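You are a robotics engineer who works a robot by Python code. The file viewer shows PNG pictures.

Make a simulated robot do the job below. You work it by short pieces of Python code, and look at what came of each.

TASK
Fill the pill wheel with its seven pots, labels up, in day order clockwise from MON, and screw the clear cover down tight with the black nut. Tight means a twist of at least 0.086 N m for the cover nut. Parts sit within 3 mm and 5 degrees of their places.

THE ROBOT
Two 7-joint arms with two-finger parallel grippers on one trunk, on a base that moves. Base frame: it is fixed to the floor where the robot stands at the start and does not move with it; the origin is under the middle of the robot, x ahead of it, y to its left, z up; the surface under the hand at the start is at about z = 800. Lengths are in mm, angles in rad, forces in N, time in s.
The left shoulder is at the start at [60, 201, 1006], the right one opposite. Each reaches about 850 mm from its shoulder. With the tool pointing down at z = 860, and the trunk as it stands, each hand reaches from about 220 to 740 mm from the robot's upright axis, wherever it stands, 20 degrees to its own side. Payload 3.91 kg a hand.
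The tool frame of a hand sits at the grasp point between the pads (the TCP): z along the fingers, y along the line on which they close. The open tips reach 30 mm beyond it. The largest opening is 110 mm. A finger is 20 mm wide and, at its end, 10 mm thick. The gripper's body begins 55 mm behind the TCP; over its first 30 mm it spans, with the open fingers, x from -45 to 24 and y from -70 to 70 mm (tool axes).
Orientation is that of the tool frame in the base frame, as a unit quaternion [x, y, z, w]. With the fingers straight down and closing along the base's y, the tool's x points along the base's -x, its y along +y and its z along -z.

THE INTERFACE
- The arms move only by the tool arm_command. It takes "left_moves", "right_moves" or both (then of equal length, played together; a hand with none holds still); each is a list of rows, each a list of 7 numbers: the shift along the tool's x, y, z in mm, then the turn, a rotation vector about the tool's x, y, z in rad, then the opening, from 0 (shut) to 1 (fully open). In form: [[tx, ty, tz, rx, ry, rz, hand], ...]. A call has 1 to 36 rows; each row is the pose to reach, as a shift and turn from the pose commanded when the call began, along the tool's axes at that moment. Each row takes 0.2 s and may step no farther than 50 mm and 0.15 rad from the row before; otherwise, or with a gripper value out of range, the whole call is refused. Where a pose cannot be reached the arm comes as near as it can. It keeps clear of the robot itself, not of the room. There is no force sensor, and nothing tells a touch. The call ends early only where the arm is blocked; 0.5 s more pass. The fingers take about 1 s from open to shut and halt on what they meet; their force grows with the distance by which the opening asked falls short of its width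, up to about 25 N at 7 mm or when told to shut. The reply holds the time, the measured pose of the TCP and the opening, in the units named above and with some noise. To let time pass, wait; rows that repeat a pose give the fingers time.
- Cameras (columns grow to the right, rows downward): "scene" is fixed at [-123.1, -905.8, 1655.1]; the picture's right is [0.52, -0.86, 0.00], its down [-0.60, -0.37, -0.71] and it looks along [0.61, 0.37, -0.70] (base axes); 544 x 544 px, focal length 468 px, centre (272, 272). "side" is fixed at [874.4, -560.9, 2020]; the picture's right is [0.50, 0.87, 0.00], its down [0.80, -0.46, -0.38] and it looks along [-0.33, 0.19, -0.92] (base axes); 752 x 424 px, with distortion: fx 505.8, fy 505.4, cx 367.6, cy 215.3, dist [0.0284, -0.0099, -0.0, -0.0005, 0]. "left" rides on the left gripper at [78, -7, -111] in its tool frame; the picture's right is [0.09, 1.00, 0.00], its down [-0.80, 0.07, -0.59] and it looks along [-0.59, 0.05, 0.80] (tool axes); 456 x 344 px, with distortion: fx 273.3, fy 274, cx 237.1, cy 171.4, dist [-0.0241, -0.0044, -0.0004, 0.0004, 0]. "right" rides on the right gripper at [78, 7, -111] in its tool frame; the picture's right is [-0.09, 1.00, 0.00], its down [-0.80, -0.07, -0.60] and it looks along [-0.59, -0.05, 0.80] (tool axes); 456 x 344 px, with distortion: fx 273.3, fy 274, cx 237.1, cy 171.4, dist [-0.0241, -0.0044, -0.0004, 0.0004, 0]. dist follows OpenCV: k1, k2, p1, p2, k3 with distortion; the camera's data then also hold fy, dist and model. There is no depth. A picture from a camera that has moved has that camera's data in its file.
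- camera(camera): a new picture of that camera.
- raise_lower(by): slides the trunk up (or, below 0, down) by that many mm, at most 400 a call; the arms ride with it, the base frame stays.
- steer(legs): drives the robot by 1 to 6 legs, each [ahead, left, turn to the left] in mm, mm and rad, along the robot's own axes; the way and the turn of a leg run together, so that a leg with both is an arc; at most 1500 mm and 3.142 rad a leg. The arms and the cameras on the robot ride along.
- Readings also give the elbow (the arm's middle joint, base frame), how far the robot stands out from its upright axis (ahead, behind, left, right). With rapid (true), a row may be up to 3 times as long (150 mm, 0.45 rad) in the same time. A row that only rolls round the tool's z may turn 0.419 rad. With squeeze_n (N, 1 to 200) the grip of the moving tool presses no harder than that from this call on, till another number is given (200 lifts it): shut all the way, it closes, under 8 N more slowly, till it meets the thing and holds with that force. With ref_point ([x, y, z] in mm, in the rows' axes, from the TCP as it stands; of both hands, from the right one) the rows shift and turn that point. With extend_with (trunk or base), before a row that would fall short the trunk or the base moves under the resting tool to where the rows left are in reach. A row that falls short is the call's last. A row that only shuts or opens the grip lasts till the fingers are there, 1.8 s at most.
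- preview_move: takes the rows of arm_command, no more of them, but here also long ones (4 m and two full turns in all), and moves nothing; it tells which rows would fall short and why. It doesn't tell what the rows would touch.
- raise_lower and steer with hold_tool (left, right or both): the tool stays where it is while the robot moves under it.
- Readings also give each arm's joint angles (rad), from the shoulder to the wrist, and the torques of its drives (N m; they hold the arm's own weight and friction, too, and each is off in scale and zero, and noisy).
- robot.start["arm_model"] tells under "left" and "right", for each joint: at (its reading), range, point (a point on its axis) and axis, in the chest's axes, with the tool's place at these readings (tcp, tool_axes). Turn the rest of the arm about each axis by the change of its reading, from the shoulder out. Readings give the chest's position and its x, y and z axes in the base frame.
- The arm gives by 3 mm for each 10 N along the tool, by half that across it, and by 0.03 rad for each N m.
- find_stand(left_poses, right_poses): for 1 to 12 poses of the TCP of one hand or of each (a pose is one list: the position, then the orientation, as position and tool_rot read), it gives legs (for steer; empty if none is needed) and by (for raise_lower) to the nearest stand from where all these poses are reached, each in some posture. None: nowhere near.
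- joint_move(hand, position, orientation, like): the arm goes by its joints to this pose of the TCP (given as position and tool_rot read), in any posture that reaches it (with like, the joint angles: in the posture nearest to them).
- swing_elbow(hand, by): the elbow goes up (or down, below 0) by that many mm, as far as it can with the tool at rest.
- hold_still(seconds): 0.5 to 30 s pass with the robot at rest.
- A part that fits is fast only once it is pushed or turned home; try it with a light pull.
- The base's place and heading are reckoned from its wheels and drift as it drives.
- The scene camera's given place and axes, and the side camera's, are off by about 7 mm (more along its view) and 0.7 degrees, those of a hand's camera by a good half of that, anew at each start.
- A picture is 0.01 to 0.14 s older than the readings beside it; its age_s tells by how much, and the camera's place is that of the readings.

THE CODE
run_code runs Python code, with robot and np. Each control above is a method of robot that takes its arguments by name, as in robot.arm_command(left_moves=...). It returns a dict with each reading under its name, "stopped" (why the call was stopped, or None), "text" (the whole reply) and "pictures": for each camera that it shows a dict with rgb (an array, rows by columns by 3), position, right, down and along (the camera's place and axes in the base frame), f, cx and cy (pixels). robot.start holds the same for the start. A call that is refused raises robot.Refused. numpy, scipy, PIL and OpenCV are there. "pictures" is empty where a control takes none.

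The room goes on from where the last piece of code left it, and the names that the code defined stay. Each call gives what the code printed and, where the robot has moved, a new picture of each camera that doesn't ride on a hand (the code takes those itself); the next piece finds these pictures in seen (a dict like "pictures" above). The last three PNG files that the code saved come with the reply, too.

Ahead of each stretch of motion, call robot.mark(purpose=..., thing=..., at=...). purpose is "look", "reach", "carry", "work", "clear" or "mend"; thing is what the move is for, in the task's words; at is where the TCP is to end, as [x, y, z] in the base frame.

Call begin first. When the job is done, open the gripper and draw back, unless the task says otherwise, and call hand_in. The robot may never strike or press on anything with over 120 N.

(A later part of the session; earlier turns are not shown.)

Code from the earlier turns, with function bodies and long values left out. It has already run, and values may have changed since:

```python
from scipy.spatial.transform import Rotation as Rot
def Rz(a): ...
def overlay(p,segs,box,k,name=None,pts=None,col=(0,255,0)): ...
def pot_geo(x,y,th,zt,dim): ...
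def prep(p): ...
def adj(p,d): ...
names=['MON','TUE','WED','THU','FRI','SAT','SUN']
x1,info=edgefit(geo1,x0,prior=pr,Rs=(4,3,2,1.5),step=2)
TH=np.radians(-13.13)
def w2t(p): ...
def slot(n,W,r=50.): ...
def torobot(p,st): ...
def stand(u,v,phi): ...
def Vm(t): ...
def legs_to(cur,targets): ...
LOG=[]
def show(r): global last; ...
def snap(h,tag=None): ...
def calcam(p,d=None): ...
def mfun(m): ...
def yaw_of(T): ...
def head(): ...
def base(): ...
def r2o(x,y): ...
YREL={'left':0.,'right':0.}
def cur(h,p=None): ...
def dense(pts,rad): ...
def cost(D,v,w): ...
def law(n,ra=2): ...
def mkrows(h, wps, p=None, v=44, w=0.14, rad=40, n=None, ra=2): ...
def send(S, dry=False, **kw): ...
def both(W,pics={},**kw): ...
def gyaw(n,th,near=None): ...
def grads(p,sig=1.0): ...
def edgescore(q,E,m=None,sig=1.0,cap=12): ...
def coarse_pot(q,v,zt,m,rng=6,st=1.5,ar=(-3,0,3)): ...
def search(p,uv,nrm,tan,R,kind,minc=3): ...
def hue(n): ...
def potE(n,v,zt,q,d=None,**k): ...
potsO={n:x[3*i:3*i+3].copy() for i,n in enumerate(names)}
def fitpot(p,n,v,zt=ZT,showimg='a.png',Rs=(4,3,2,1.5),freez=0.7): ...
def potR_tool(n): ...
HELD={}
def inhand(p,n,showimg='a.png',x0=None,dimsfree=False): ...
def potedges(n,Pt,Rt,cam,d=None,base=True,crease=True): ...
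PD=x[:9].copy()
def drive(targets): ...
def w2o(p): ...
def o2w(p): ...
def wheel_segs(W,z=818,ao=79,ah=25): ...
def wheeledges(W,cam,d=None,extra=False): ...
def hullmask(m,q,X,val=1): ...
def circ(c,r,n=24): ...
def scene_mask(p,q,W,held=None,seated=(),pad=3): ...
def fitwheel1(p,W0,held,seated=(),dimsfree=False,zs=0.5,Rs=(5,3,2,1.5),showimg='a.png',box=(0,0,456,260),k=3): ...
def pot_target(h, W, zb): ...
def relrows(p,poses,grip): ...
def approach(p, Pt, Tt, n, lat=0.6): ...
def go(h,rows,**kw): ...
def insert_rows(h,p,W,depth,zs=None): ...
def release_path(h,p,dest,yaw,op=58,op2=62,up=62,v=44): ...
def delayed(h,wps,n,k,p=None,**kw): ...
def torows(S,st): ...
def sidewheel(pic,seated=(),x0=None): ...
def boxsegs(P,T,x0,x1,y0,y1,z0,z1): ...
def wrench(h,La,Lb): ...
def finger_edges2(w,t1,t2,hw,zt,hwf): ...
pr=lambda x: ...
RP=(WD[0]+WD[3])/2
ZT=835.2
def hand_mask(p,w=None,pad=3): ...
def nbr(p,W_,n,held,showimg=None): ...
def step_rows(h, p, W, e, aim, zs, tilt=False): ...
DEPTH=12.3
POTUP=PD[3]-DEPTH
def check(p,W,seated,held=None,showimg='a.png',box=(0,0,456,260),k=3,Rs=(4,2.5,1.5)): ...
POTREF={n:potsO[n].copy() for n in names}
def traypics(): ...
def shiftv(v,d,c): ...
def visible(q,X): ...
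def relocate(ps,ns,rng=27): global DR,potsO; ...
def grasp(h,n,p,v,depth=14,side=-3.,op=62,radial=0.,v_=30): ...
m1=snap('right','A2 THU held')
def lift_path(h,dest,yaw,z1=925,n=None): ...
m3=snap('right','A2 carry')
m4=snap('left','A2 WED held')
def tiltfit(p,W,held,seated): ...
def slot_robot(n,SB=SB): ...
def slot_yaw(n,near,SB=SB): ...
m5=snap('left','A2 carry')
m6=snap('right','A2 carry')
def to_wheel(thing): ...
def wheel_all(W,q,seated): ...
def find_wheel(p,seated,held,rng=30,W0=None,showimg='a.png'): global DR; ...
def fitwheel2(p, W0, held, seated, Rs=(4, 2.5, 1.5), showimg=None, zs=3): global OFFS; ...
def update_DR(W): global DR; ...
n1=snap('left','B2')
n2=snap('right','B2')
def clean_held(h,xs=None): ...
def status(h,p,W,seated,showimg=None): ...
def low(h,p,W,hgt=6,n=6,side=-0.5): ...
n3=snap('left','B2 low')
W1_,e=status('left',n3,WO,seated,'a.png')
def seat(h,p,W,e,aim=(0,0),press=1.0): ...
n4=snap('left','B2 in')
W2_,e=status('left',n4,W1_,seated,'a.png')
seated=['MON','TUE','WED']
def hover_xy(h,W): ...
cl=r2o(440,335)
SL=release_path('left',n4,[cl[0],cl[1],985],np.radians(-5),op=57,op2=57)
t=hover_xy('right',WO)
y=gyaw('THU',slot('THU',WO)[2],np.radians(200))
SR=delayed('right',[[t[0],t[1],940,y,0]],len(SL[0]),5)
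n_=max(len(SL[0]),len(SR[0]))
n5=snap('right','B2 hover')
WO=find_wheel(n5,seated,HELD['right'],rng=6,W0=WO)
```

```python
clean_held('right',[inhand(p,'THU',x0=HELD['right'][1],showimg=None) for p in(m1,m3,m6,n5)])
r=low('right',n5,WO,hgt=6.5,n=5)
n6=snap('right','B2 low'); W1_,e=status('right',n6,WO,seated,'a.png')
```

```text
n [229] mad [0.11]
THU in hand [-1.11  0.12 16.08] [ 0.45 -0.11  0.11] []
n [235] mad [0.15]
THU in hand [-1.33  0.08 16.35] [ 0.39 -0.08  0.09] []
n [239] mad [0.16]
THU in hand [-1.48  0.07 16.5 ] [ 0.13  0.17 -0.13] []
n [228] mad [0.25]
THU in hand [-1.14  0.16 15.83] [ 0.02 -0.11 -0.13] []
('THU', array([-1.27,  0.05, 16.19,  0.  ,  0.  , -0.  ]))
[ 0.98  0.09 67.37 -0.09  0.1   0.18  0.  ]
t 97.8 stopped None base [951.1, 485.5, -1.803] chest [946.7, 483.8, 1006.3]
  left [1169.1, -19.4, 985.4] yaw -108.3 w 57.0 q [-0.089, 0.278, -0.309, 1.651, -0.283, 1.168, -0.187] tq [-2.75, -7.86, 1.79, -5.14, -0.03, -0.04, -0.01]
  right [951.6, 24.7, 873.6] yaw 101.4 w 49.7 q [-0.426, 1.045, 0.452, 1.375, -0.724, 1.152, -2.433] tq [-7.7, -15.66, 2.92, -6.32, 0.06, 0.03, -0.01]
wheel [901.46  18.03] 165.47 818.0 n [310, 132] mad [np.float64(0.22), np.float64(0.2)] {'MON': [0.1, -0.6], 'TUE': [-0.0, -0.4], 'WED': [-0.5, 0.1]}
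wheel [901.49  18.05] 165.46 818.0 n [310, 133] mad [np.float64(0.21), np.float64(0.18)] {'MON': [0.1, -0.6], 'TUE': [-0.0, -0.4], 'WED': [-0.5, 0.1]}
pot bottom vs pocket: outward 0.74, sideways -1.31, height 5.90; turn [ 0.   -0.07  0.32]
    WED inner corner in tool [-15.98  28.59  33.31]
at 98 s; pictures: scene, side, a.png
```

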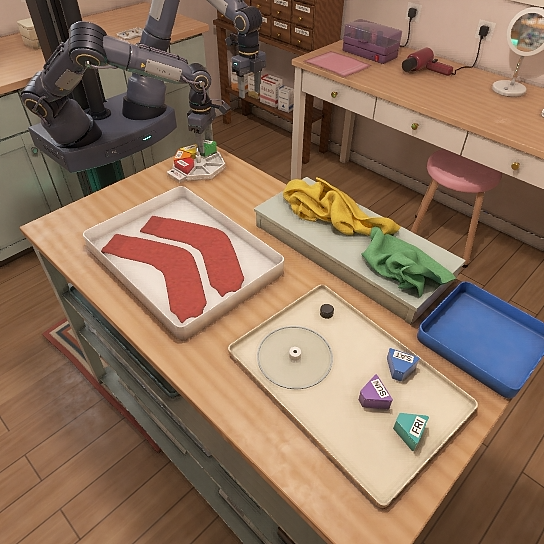

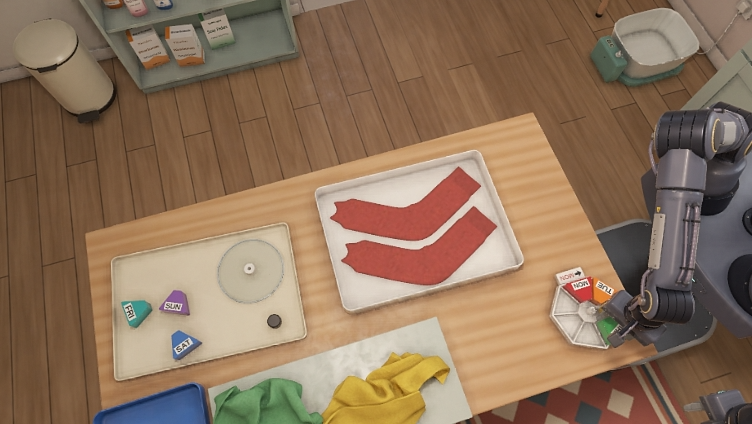

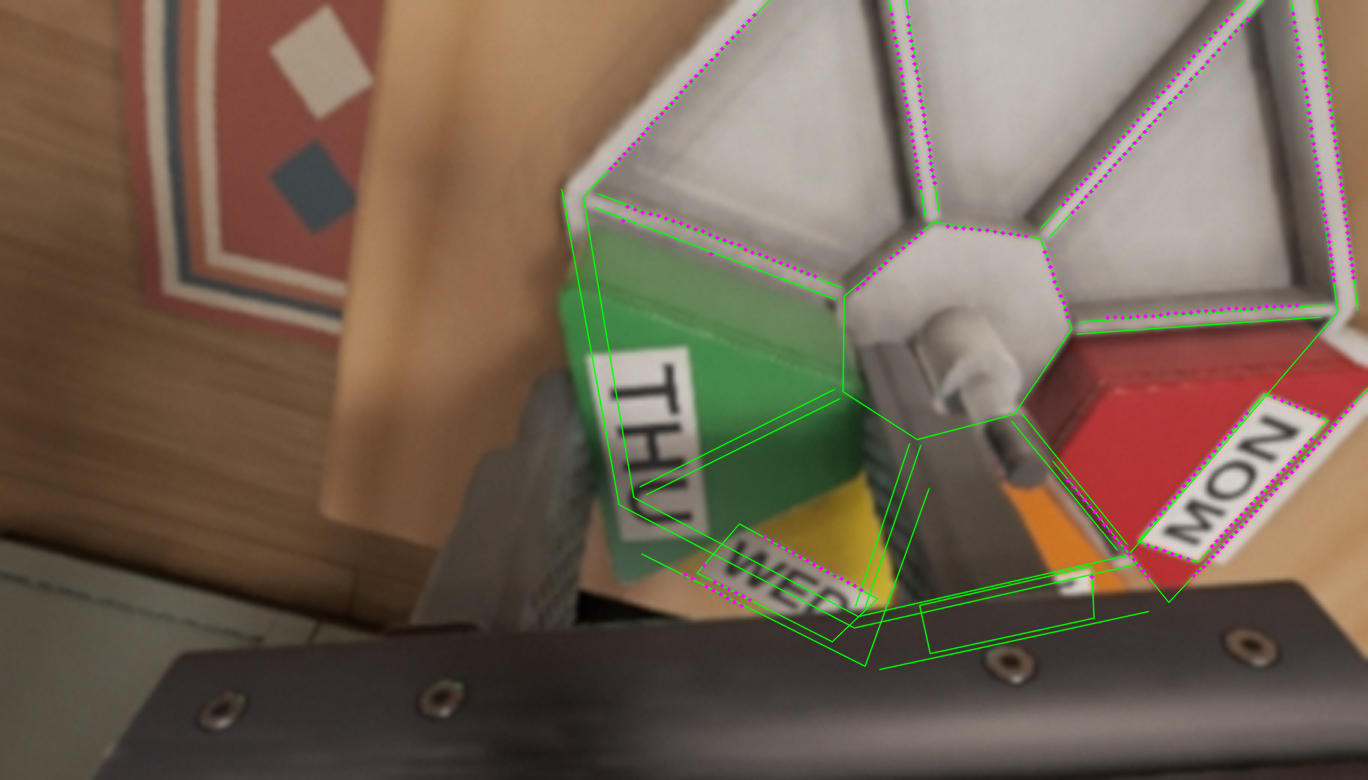

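```python
r=seat('right',n6,W1_,e,aim=(0.1,0))
n7=snap('right','B2 in'); W2_,e=status('right',n7,W1_,seated,'a.png')
```

```text
t 99.2 stopped None base [951.1, 485.5, -1.803] chest [946.7, 484.0, 1006.3]
  left [1169.4, -19.7, 985.1] yaw -108.3 w 57.0 q [-0.089, 0.278, -0.309, 1.651, -0.283, 1.168, -0.187] tq [-2.85, -7.86, 1.8, -5.55, 0.0, -0.1, 0.0]
  right [950.8, 25.7, 855.8] yaw 100.9 w 49.7 q [-0.421, 1.07, 0.436, 1.391, -0.738, 1.114, -2.416] tq [-7.89, -14.35, 2.55, -5.16, 0.0, -0.41, 0.05]
(array([ 3.37,  0.16, -3.91]), array([-0.18, -1.09, -0.06]))
wheel [901.13  18.24] 165.77 819.5 n [230, 75] mad [np.float64(0.15), np.float64(0.13)] {'MON': [-1.0, -0.9], 'TUE': [-0.0, 0.0], 'WED': [-0.9, -0.6]}
wheel [901.13  18.25] 165.73 819.4 n [230, 73] mad [np.float64(0.15), np.float64(0.1)] {'MON': [-0.9, -0.6], 'TUE': [0.0, 0.0], 'WED': [-0.9, -0.5]}
pot bottom vs pocket: outward -0.04, sideways 0.04, height -13.10; turn [ 0.14 -0.01 -0.47]
    WED inner corner in tool [-13.69  27.76  14.37]
at 99 s; pictures: scene, side, a.png
```

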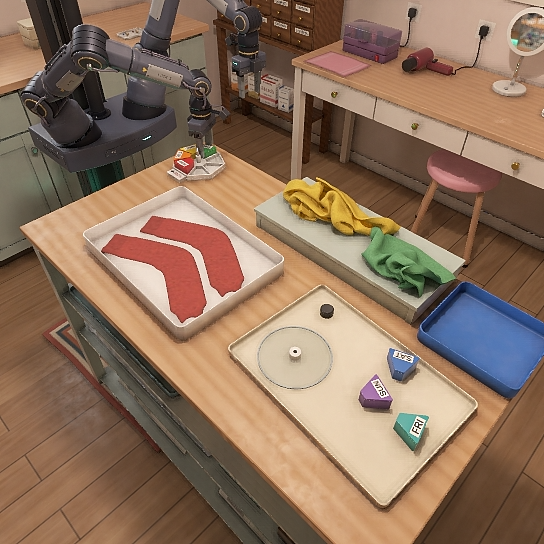

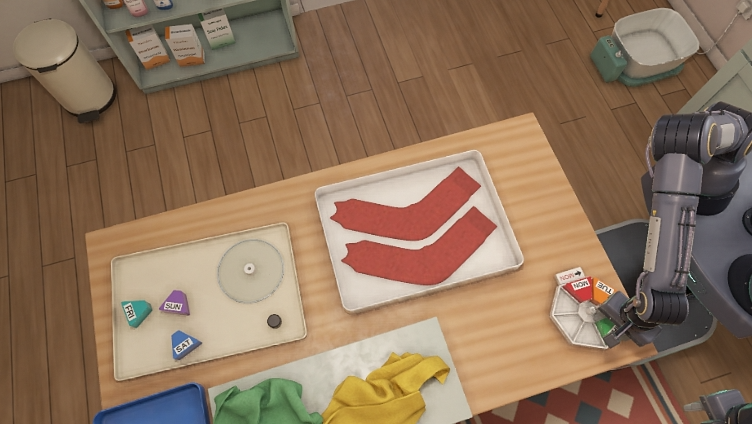

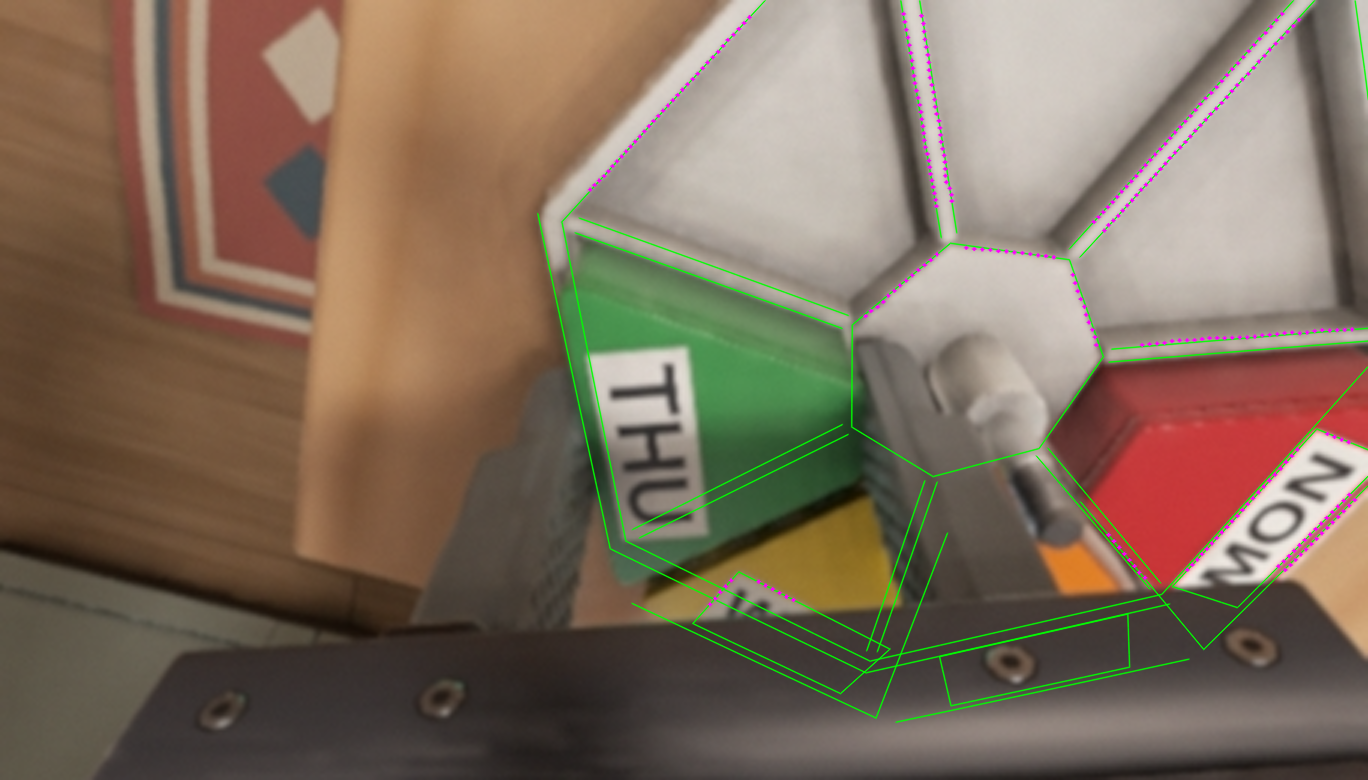

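```python
seated=['MON','TUE','WED','THU']; WO=W1_.copy()
cr=r2o(470,-150); cl=r2o(490,190)
SR=release_path('right',n7,[cr[0],cr[1],985],np.radians(85),op=57,op2=57)
SL=delayed('left',[[cl[0],cl[1],985,np.radians(-69),57]],len(SR[0]),6)
robot.mark(purpose='clear',thing='THU pot',at=[float(cr[0]),float(cr[1]),985.])
r=send({'right':SR,'left':SL})
o1=snap('left','B2 after'); o2=snap('right','B2 after')
check(o1,WO,seated); sidewheel(seen['side'],seated)
p=prep(dict(seen['side'])); overlay(adj(p,x1[26:32]),[],(540,260,640,360),8,'b.png');
```

```text
rows 20 preview: every row is in reach
t 104.7 stopped None base [951.1, 485.5, -1.803] chest [944.5, 484.3, 1005.3]
  left [1016.9, -38.3, 983.5] yaw -172.3 w 57.0 q [-0.187, 0.471, -0.028, 1.534, -0.361, 1.211, -0.899] tq [-3.12, -9.54, 2.0, -5.86, -0.03, 0.02, -0.04]
  right [693.1, 62.4, 980.6] yaw -18.4 w 56.6 q [-0.236, 0.463, 0.047, 1.613, -0.382, 1.19, -1.04] tq [-6.21, -10.79, 1.79, -7.75, 0.05, 0.0, 0.0]
n [155] mad [0.5]
wheel [902.99  16.92] 165.57 [817.64] sd [0.38 0.14 0.   0.66]
   MON n 0 off [0. 0.] turn 0.0 top over rim 21.6
   TUE n 36 off [ 0.54 -0.82] turn -0.6 top over rim 21.8
   WED n 78 off [-1.06 -1.47] turn 0.3 top over rim 23.2
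   THU n 67 off [ 0.52 -0.63] turn -0.2 top over rim 22.9
side: wheel [921.04  22.14] 166.8
at 105 s; pictures: scene, side, a.png, b.png
```

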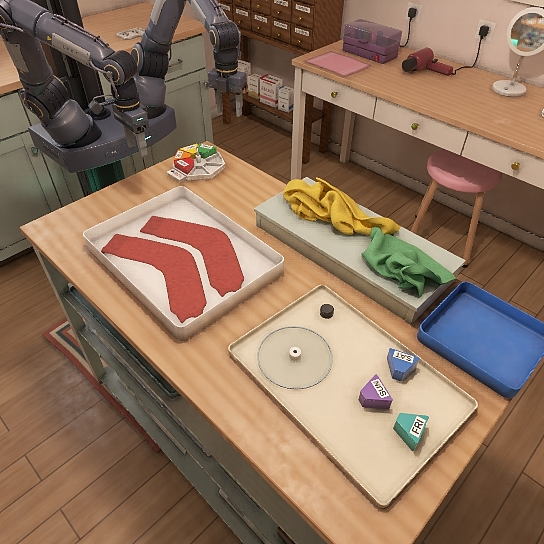

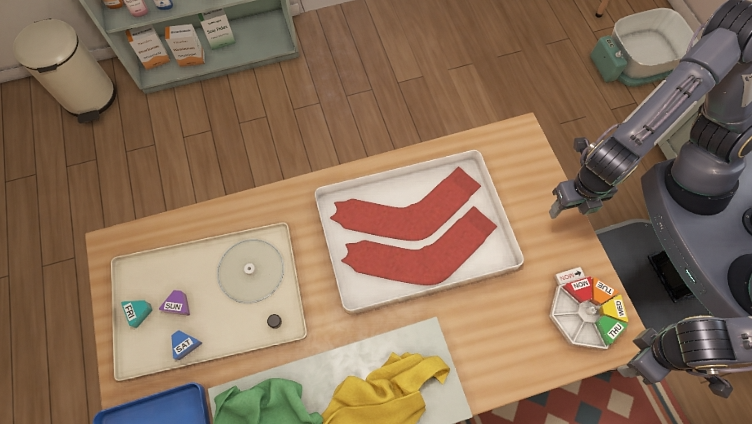

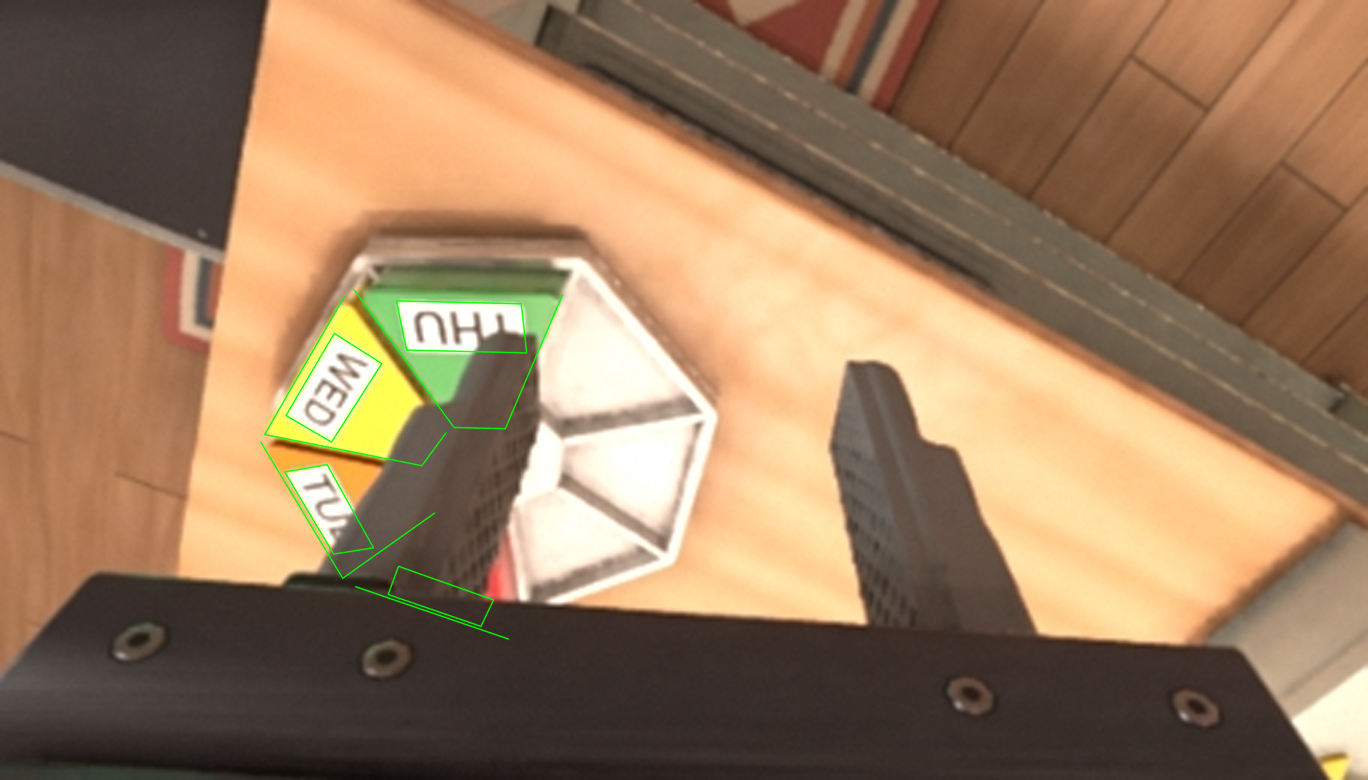

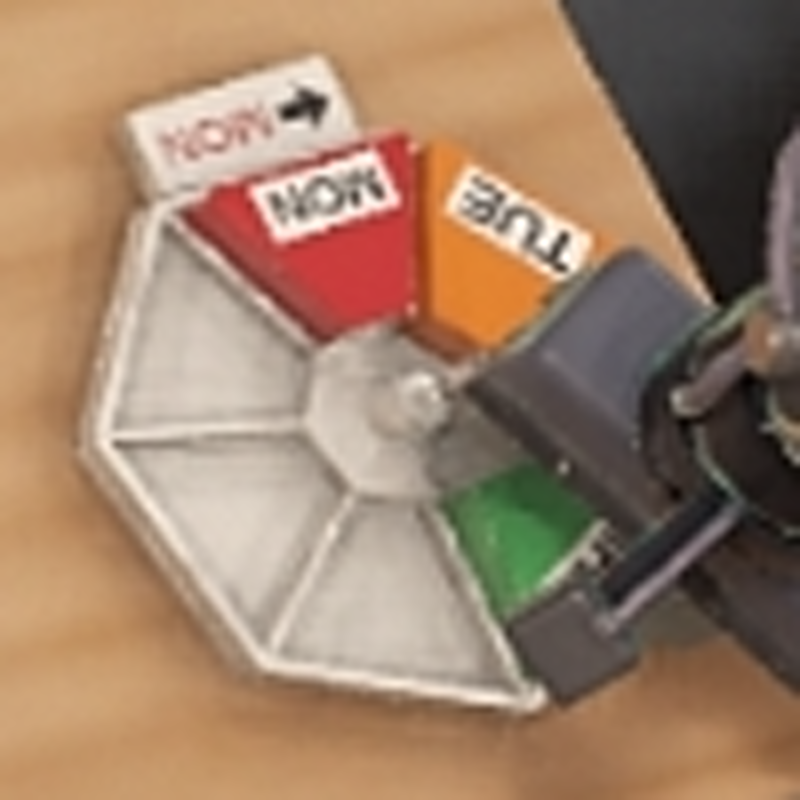

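```python
POTW={n:o2w0 for n,o2w0 in ((n,POTREF[n]+[4,6,0]) for n in names)}   # world frame
def to_tray(u,v,thing,n):
    global potsO
    potsO={k:w2o(POTW[k]) for k in names}
    at=potsO[n][:2] if isinstance(n,str) else n
    robot.mark(purpose='reach',thing=thing,at=[float(at[0]),float(at[1]),985.])
    SA=stand(u,v,0)
    drive([w2o(stand(329,702,-90)),w2o(stand(-31,342,0)),w2o(SA)])
    print('aim',(u,v),'got',w2t(o2w(base())),np.degrees(o2w(base())[2]-TH).round(1))
to_tray(35,-770,'FRI and SAT pots on the tray','SAT')
left_on=['FRI','SAT','SUN']
p1=snap('left','A3');p2=snap('right','A3')
relocate([p1,p2],left_on)
```

```text
[[  -12.81  -491.81    -0.  ]
 [   -0.    -565.49     1.57]
 [   66.   -1112.       0.  ]]
t 116.8 stopped None base [-182.0, -761.2, -0.253] chest [-180.2, -763.7, 1005.7]
  left [345.8, -701.6, 984.8] yaw -83.3 w 57.0 q [-0.187, 0.471, -0.028, 1.536, -0.361, 1.211, -0.899] tq [-3.14, -9.55, 1.96, -5.66, -0.04, -0.04, -0.07]
  right [239.6, -1022.8, 982.4] yaw 70.7 w 56.6 q [-0.236, 0.463, 0.047, 1.613, -0.382, 1.19, -1.042] tq [-6.22, -10.18, 1.69, -7.89, -0.01, 0.01, 0.03]
aim (35, -770) got [  25.45 -789.46] -0.7
n [58, 21] mad [0.36, 0.71]
coarse (np.float64(0.0), np.float64(6.0)) shift [0.73 7.31] -0.63
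DR [-6.89 20.91] -1.26 stand in table frame [  27.17 -803.07] -0.0
at 117 s; pictures: scene, side, a.png
```

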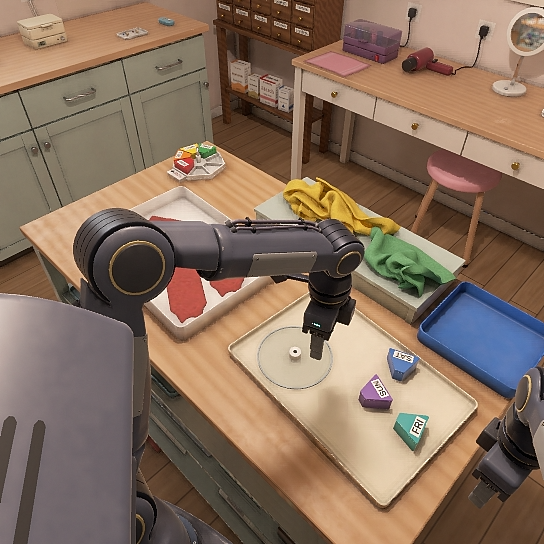

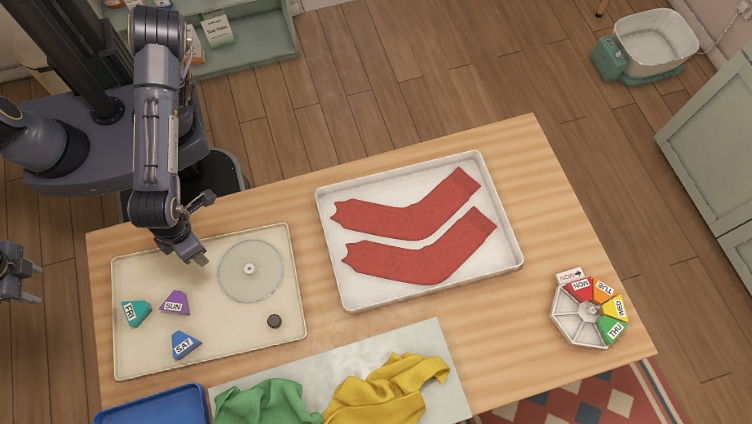

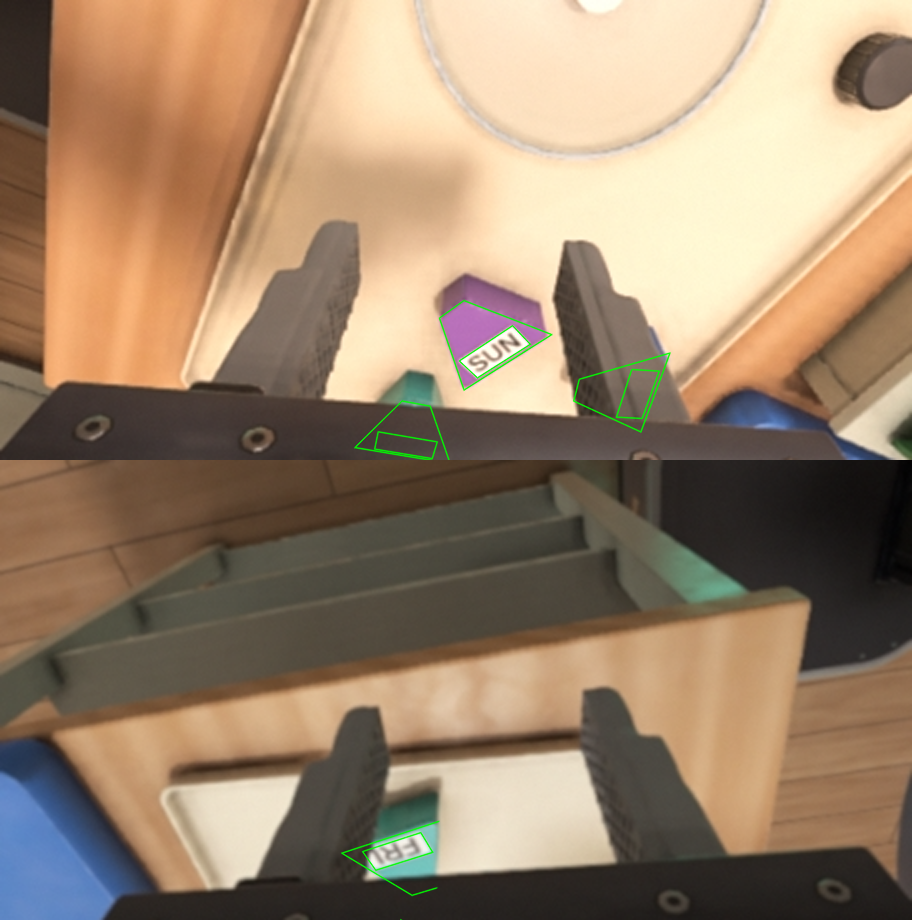

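```python
def hover_pt(n,side=-3): 
    w=potsO[n]; return w[:2]+(Rz(w[2])@[0,side,0])[:2]
c=hover_pt('SAT'); print(torobot(potsO['SAT'],base()),torobot(potsO['FRI'],base()))
cr=r2o(500,-135)
S=both({'left':[[c[0],c[1],900,gyaw('SAT',potsO['SAT'][2],YREL['left']),62]],'right':[[cr[0],cr[1],965,np.radians(40),62]]})
robot.mark(purpose='reach',thing='SAT pot',at=[float(c[0]),float(c[1]),900.])
r=send(S)
p3=snap('left','A3 hover'); q=calcam(p3); grads(p3)
def coarse1(p,n,rng=6):
    q=calcam(p); grads(p); m=hand_mask(p); v=potsO[n]
    b=max((edgescore(q,potE(n,v+[dx,dy,0],ZT,q),m),dx,dy) for dx in np.arange(-rng,rng+.1,1.5) for dy in np.arange(-rng,rng+.1,1.5))
    return v+[b[1],b[2],0]
v=fitpot(p3,'SAT',coarse1(p3,'SAT'),ZT)
```

```text
[647.36  95.94   0.38] [542.4    6.49  -1.36]
rows 8 preview: every row is in reach
t 119.5 stopped None base [-182.0, -761.0, -0.253] chest [-177.5, -763.2, 1005.9]
  left [471.1, -834.1, 896.9] yaw -82.8 w 61.8 q [-0.23, 1.11, -0.007, 0.766, -0.344, 1.356, -0.878] tq [-5.11, -16.82, 1.7, -5.62, -0.07, -0.06, 0.01]
  right [268.7, -1019.0, 963.9] yaw 25.5 w 61.9 q [-0.339, 0.565, -0.108, 1.522, -0.307, 1.161, -0.314] tq [-6.68, -11.74, 1.35, -7.63, 0.03, -0.02, 0.02]
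n [205] mad [0.17]
SAT fit [ 470.26 -834.2 ] 7.1 ztop 835.1 in tool [-0.47 -0.81 62.52]
at 120 s; pictures: scene, side, a.png
```

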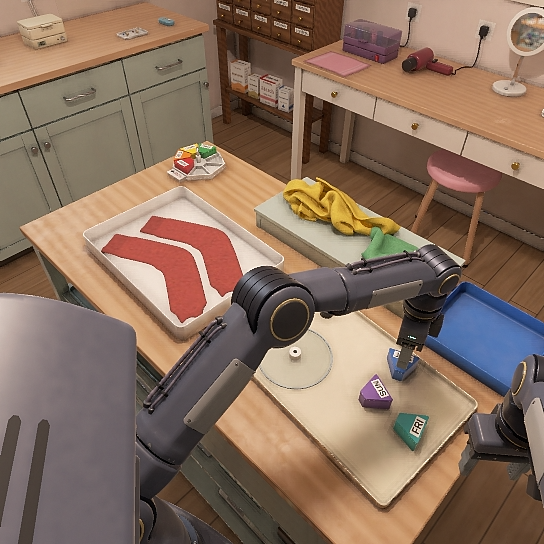

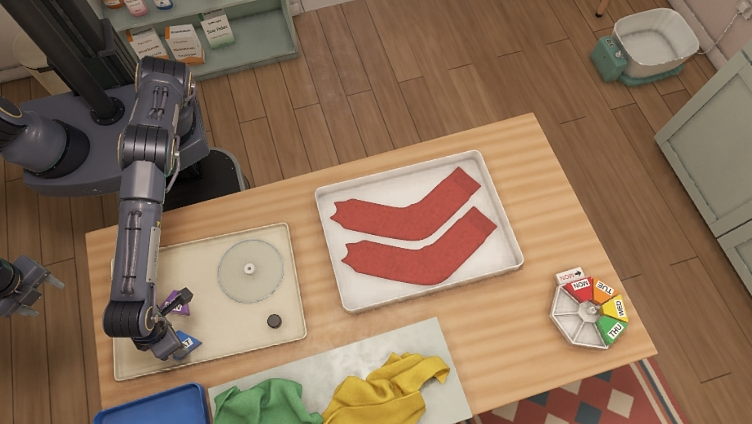

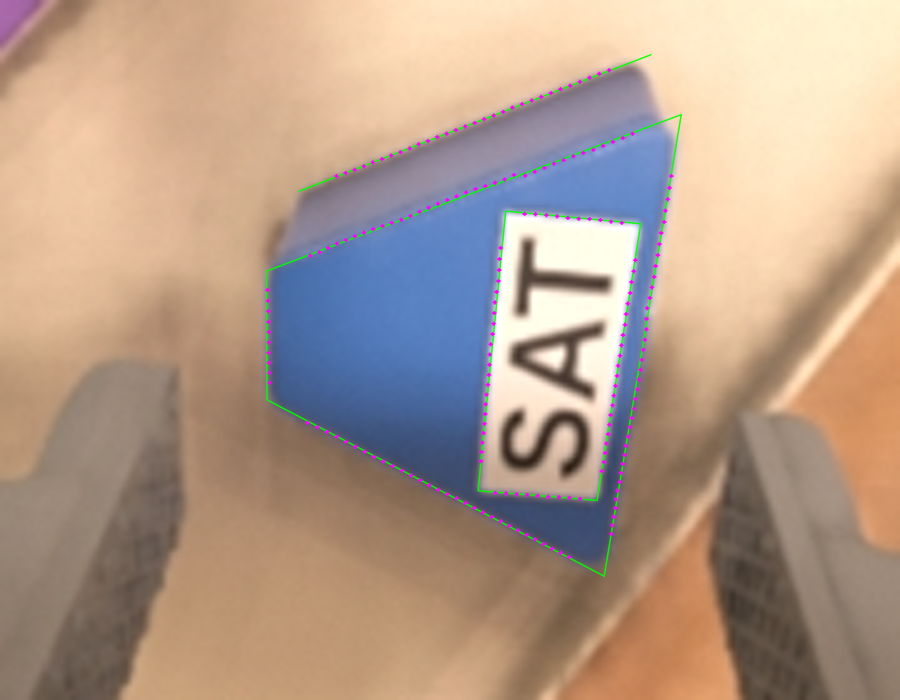

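```python
r=grasp('left','SAT',p3,v,side=-2.5,v_=22)
p4=snap('left','A3 SAT held'); x=inhand(p4,'SAT',x0=[3,0,16,0,0,0],showimg=None)
assert 48.5<last['left_grip_width']<51
sr=slot_robot('SAT'); print(sr,np.degrees(slot_yaw('SAT',-1.3)), slot_robot('FRI'))
cl=r2o(500,335)
SL=lift_path('left',[cl[0],cl[1],965],slot_yaw('SAT',-1.3))
c=hover_pt('FRI')
SR=delayed('right',[[c[0],c[1],900,gyaw('FRI',potsO['FRI'][2],YREL['right']),62]],len(SL[0]),5)
robot.mark(purpose='reach',thing='FRI pot (the left hand lifts SAT)',at=[float(c[0]),float(c[1]),900.])
r=send({'right':SR,'left':SL})
p5=snap('right','A3 hover'); v=fitpot(p5,'FRI',coarse1(p5,'FRI'),ZT)
p6=snap('left','A3 carry'); inhand(p6,'SAT',x0=HELD['left'][1],showimg='b.png')
```

```text
rows 6 preview: every row is in reach
t 121.6 stopped None base [-182.0, -761.0, -0.253] chest [-177.7, -763.1, 1005.9]
  left [469.4, -837.8, 852.1] yaw -82.7 w 49.3 q [-0.213, 1.168, -0.012, 0.801, -0.349, 1.267, -0.864] tq [-5.27, -15.38, 1.73, -4.34, 0.12, -0.1, 0.0]
  right [268.7, -1019.0, 963.9] yaw 25.5 w 61.9 q [-0.339, 0.565, -0.108, 1.522, -0.307, 1.161, -0.314] tq [-6.55, -11.32, 1.56, -7.65, 0.04, -0.04, 0.01]
n [250] mad [0.17]
SAT in hand [ 2.03 -0.19 16.96] [-0.04 -0.07  0.25] []
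[512.46  87.48   0.21] -77.76285714285711 [485.71 121.77   1.11]
rows 11 preview: every row is in reach
t 125.0 stopped None base [-182.0, -761.0, -0.253] chest [-178.2, -763.4, 1005.7]
  left [390.0, -563.4, 963.8] yaw -92.1 w 49.3 q [0.15, 0.464, -0.012, 1.438, -0.358, 1.208, -1.393] tq [-3.86, -11.03, 2.19, -4.84, -0.11, -0.05, 0.08]
  right [344.1, -894.1, 898.3] yaw -2.2 w 61.9 q [-0.538, 0.948, -0.173, 1.229, -0.197, 1.127, 0.311] tq [-7.67, -15.95, 0.81, -7.34, 0.02, 0.0, 0.01]
n [198] mad [0.17]
FRI fit [ 345.76 -893.85] -92.4 ztop 835.1 in tool [-2.11 -0.88 63.56]
n [249] mad [0.14]
SAT in hand [ 1.92 -0.15 16.97] [0.03 0.07 0.11] []
at 125 s; pictures: scene, side, a.png, b.png
```

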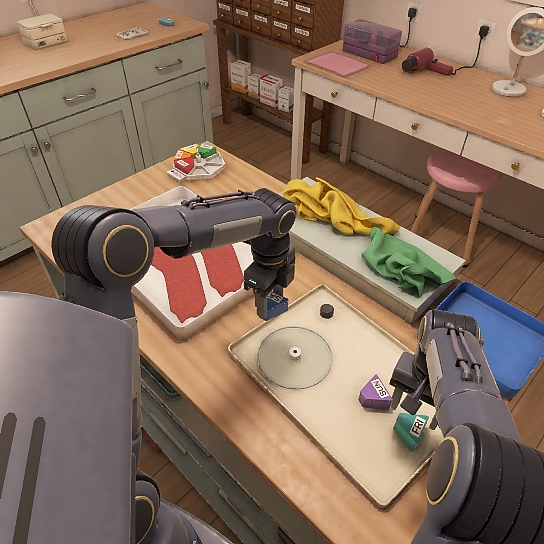

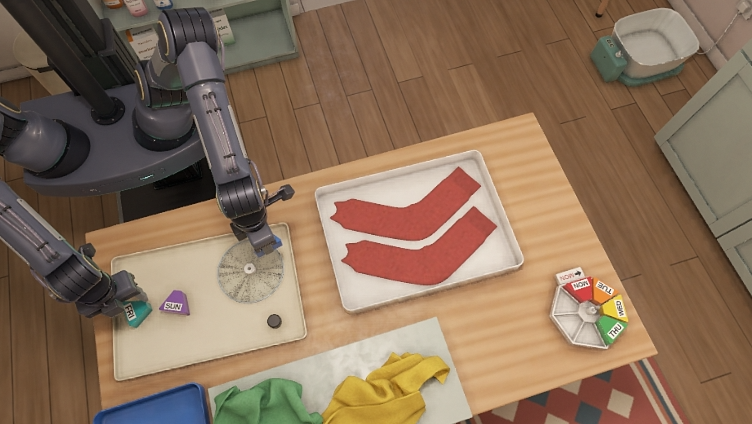

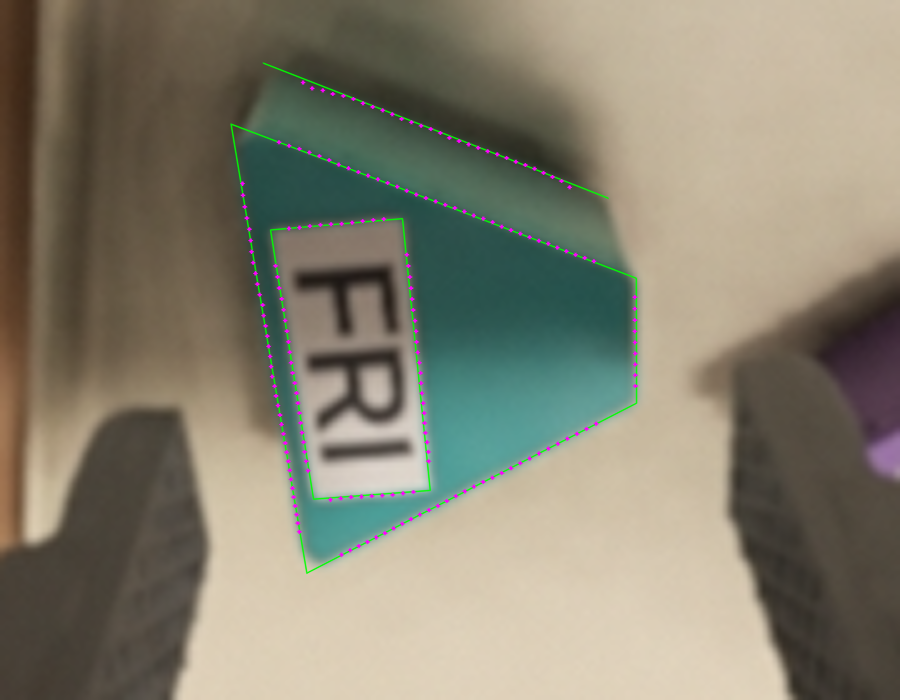

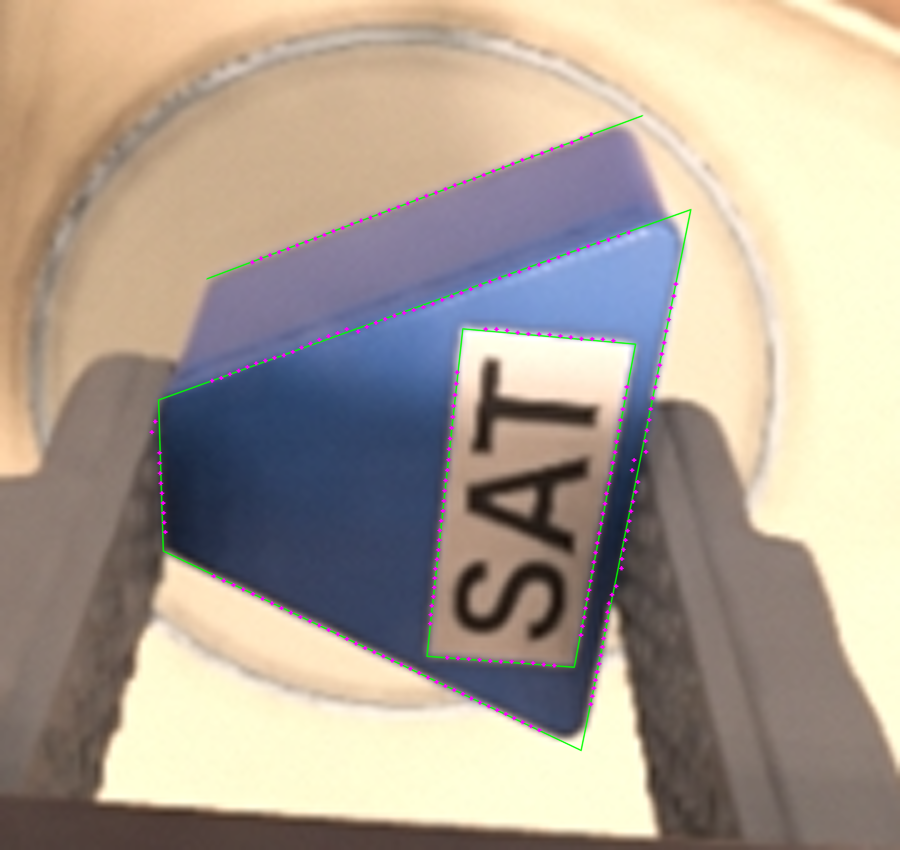

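```python
r=grasp('right','FRI',p5,v,side=-3.5,v_=22)
p7=snap('right','A3 FRI held'); x=inhand(p7,'FRI',x0=[-3,0,16,0,0,0],showimg=None)
assert 48.5<last['right_grip_width']<51
sr=slot_robot('FRI'); cr=r2o(sr[0],sr[1]-5)
SR=lift_path('right',[cr[0],cr[1],960],slot_yaw('FRI',2.6),z1=920)
robot.mark(purpose='carry',thing='FRI and SAT pots',at=[float(cr[0]),float(cr[1]),960.])
r=send({'right':SR})
p8=snap('right','A3 carry'); inhand(p8,'FRI',x0=HELD['right'][1],showimg='a.png')
```

```text
rows 6 preview: every row is in reach
t 127.0 stopped None base [-182.0, -761.0, -0.253] chest [-178.1, -763.4, 1005.7]
  left [390.1, -563.4, 963.8] yaw -92.1 w 49.3 q [0.15, 0.464, -0.012, 1.438, -0.358, 1.208, -1.393] tq [-3.28, -11.48, 2.28, -5.48, -0.03, -0.06, 0.03]
  right [344.1, -894.8, 850.9] yaw -2.2 w 49.7 q [-0.518, 1.011, -0.178, 1.274, -0.206, 1.014, 0.319] tq [-8.14, -15.74, 0.79, -7.46, 0.03, -0.05, 0.02]
n [233] mad [0.15]
FRI in hand [-3.39  0.06 16.04] [ 0.06 -0.27 -0.07] []
rows 22 preview: every row is in reach
t 131.7 stopped None base [-182.0, -761.0, -0.253] chest [-178.2, -763.2, 1005.7]
  left [390.1, -563.4, 963.8] yaw -92.1 w 49.3 q [0.15, 0.464, -0.012, 1.436, -0.358, 1.208, -1.393] tq [-3.32, -11.65, 2.01, -5.37, -0.06, -0.06, 0.01]
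  right [321.3, -771.3, 961.0] yaw 138.9 w 49.7 q [-0.508, 0.995, 0.377, 1.105, -0.578, 1.377, -1.717] tq [-7.22, -16.16, 2.28, -6.91, -0.02, -0.11, 0.02]
n [235] mad [0.13]
FRI in hand [-3.39  0.09 16.07] [ 0.15 -0.28 -0.  ] []
at 132 s; pictures: scene, side, a.png
```

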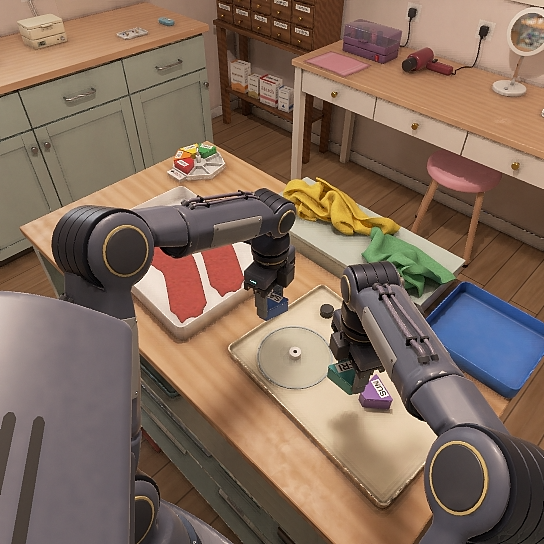

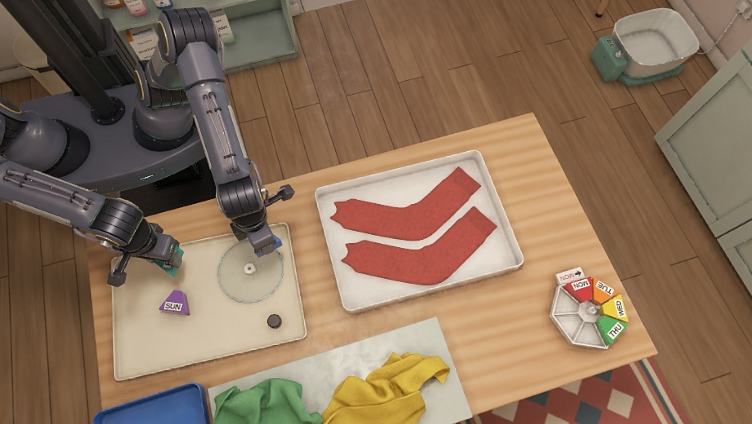

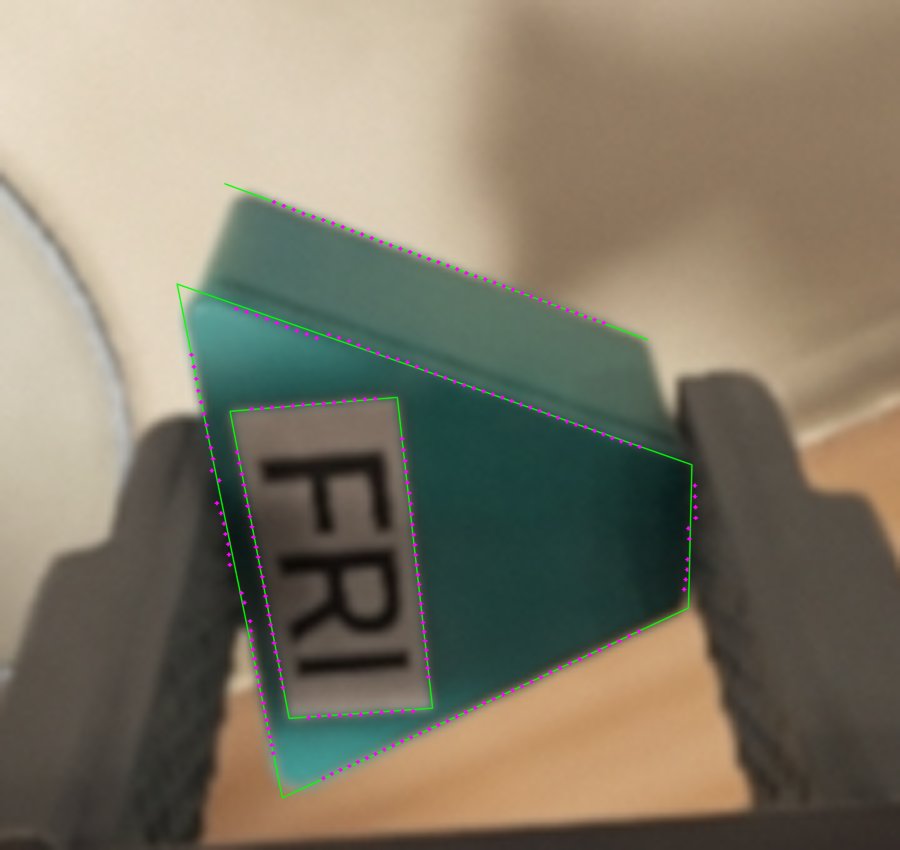

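```python
to_wheel('FRI and SAT pots to the pill wheel')
q1=snap('right','B3'); q2=snap('left','B3')
WO=find_wheel(q1,seated,HELD['right'],rng=36); update_DR(WO)
clean_held('right',[inhand(p,'FRI',x0=HELD['right'][1],showimg=None) for p in(p7,p8,q1)])
print(torobot(slot('FRI',WO),base()))
```

```text
[[ -60.47 1144.06    0.  ]
 [   0.    565.49   -1.57]
 [  12.    486.      0.  ]]
t 144.3 stopped None base [964.4, 442.0, -1.906] chest [965.3, 439.7, 1006.5]
  left [1118.2, -142.7, 962.6] yaw 173.2 w 49.3 q [0.15, 0.464, -0.012, 1.436, -0.358, 1.208, -1.393] tq [-3.18, -11.17, 1.85, -5.78, 0.02, -0.06, -0.07]
  right [916.7, -56.7, 961.0] yaw 44.0 w 49.7 q [-0.508, 0.995, 0.377, 1.103, -0.576, 1.379, -1.717] tq [-7.88, -15.91, 2.12, -7.66, -0.02, 0.03, 0.05]
aim [954.04 486.67  -1.82] got [965.3  439.7   -1.91] [837.58 647.3 ]
wheel [898.18  19.79] 164.77 819.1 n [142, 146] mad [np.float64(0.1), np.float64(0.16)] {'MON': [-0.4, -0.3], 'TUE': [-0.1, -0.6], 'WED': [-0.0, -0.5], 'THU': [0.1, -0.0]}
wheel [898.17  19.88] 164.82 818.7 n [151, 144] mad [np.float64(0.11), np.float64(0.17)] {'MON': [-0.4, -0.5], 'TUE': [0.1, -0.8], 'WED': [-0.0, -0.5], 'THU': [0.3, -0.0]}
coarse (np.float64(-15.0), np.float64(0.0)) shift [-15.11   1.25] -0.17
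DR [-21.99  24.88] -1.43 stand [851.28 649.73] -94.6
n [233] mad [0.15]
FRI in hand [-3.39  0.06 16.04] [ 0.06 -0.27 -0.07] []
n [235] mad [0.13]
FRI in hand [-3.39  0.09 16.07] [ 0.15 -0.28 -0.  ] []
n [240] mad [0.2]
FRI in hand [-3.37  0.07 16.09] [ 0.18 -0.27  0.01] []
('FRI', array([-3.46,  0.04, 16.07,  0.  ,  0.  , -0.  ]))
[437.03 121.14   1.19]
at 144 s; pictures: scene, side, a.png
```

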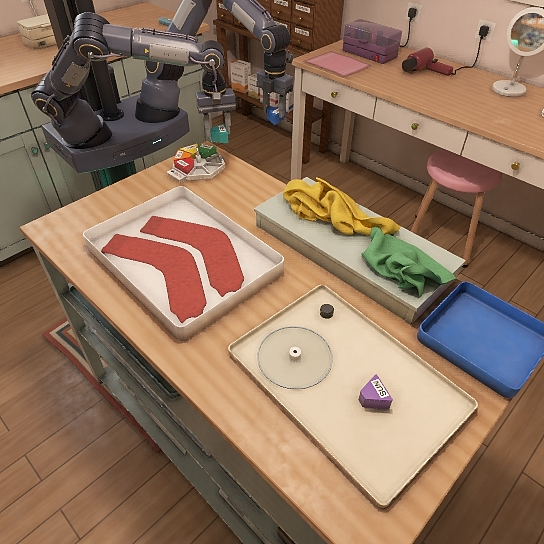

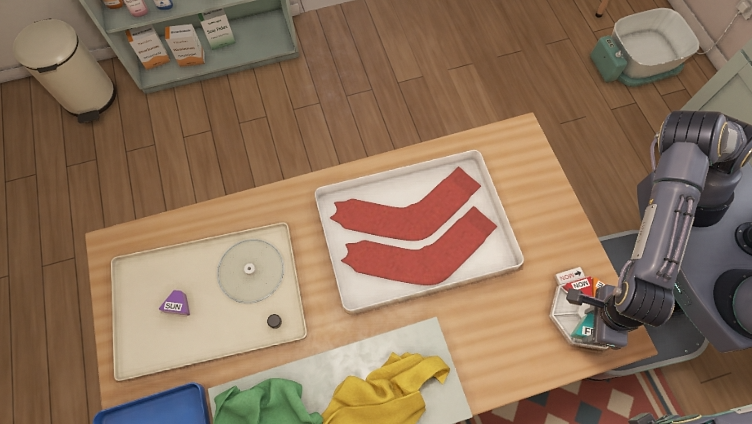

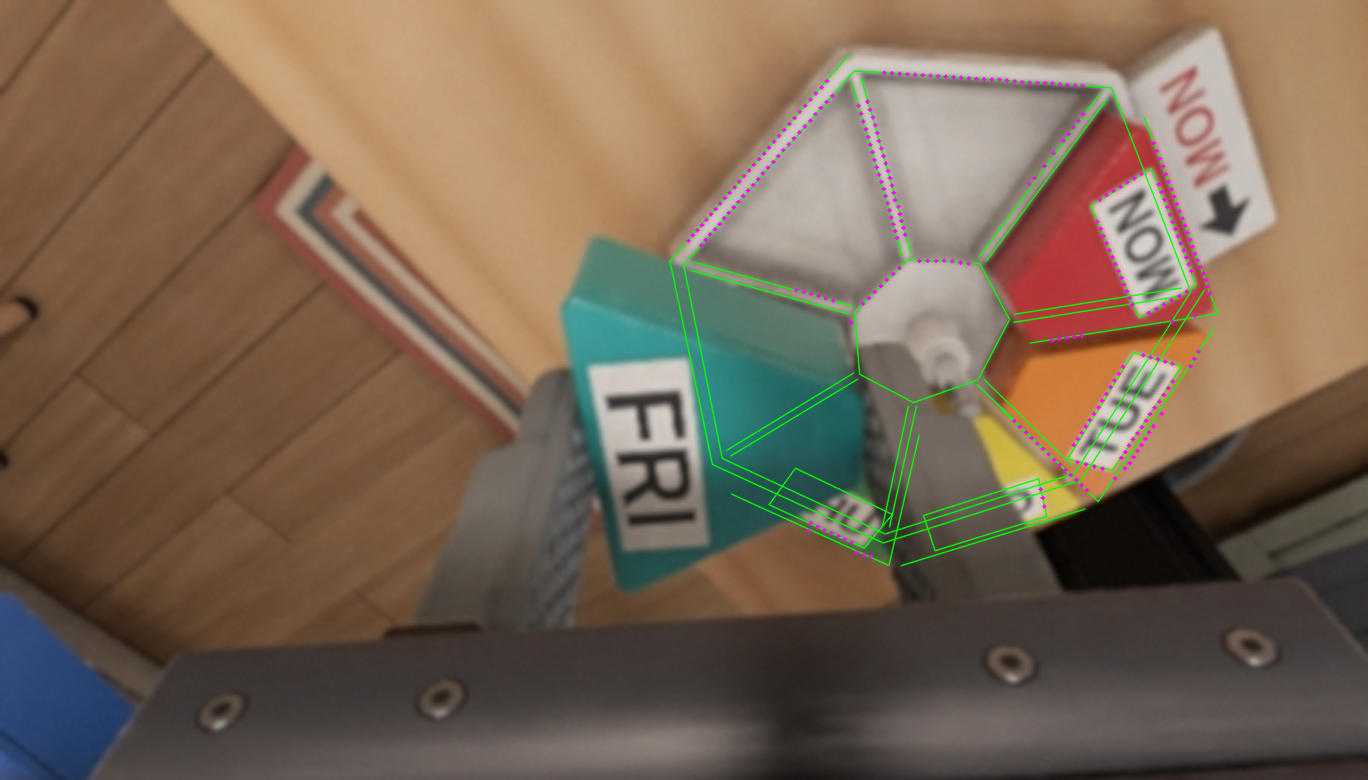

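```python
def low(h,p,W,hgt=6.5,side=-0.6):
    Pt,Tt=pot_target(h,W,W[3]+hgt); Pt=Pt+Rz(slot(HELD[h][0],W)[2])@[0.2,side,0]
    P,T=p['P'],p['T']; rv=Rot.from_matrix(T.T@Tt).as_rotvec()
    mid=np.r_[Pt[:2],min(Pt[2]+45,P[2]-6)]
    D=dense([np.r_[P,0,0],np.r_[mid,1e-3,0],np.r_[Pt,1e-3,0]],18); c=cost(D,24,1); n=4
    while law(n,2)[1]<c[-1]: n+=1
    f=law(n,2)[0]*c[-1]; S=np.array([np.interp(f,c,D[:,k]) for k in range(4)]).T
    rows=relrows(p,[(s_[:3],T@Rot.from_rotvec(rv*s_[3]*1e3).as_matrix()) for s_ in S],0); print(n,np.array(rows[-1])*[1,1,1,57.3,57.3,57.3,1])
    robot.mark(purpose='carry',thing=HELD[h][0]+' pot into its pocket',at=[float(Pt[0]),float(Pt[1]),float(Pt[2]-hgt-DEPTH)])
    return go(h,rows)
r=low('right',q1,WO,hgt=7,side=-0.8)
q3=snap('right','B3 low'); W1_,e=status('right',q3,WO,seated,'a.png')
```

```text
7 [-41.4   16.33  85.71  -0.08   0.04  -4.98   0.  ]
t 146.8 stopped None base [964.2, 442.0, -1.906] chest [965.1, 439.9, 1006.5]
  left [1117.8, -142.7, 962.7] yaw 173.1 w 49.3 q [0.15, 0.464, -0.012, 1.436, -0.358, 1.208, -1.393] tq [-3.41, -11.29, 2.06, -5.56, -0.07, -0.07, -0.01]
  right [934.8, -17.7, 875.8] yaw 48.9 w 49.7 q [-0.499, 1.031, 0.356, 1.365, -0.639, 1.121, -1.651] tq [-7.83, -15.29, 2.55, -6.66, 0.04, 0.03, 0.01]
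wheel [897.86  20.74] 164.94 817.8 n [185, 162] mad [np.float64(0.18), np.float64(0.15)] {'MON': [-0.3, -1.0], 'TUE': [0.5, -1.2], 'WED': [-0.0, -0.7], 'THU': [0.5, -0.7]}
wheel [897.87  20.74] 164.93 817.9 n [168, 158] mad [np.float64(0.17), np.float64(0.13)] {'MON': [-0.3, -1.0], 'TUE': [0.4, -1.1], 'WED': [0.0, -0.7], 'THU': [0.4, 0.0]}
pot bottom vs pocket: outward 1.90, sideways -2.03, height 7.55; turn [-0.35 -0.07 -0.23]
    THU inner corner in tool [-19.18  29.24  34.74]
at 147 s; pictures: scene, side, a.png
```

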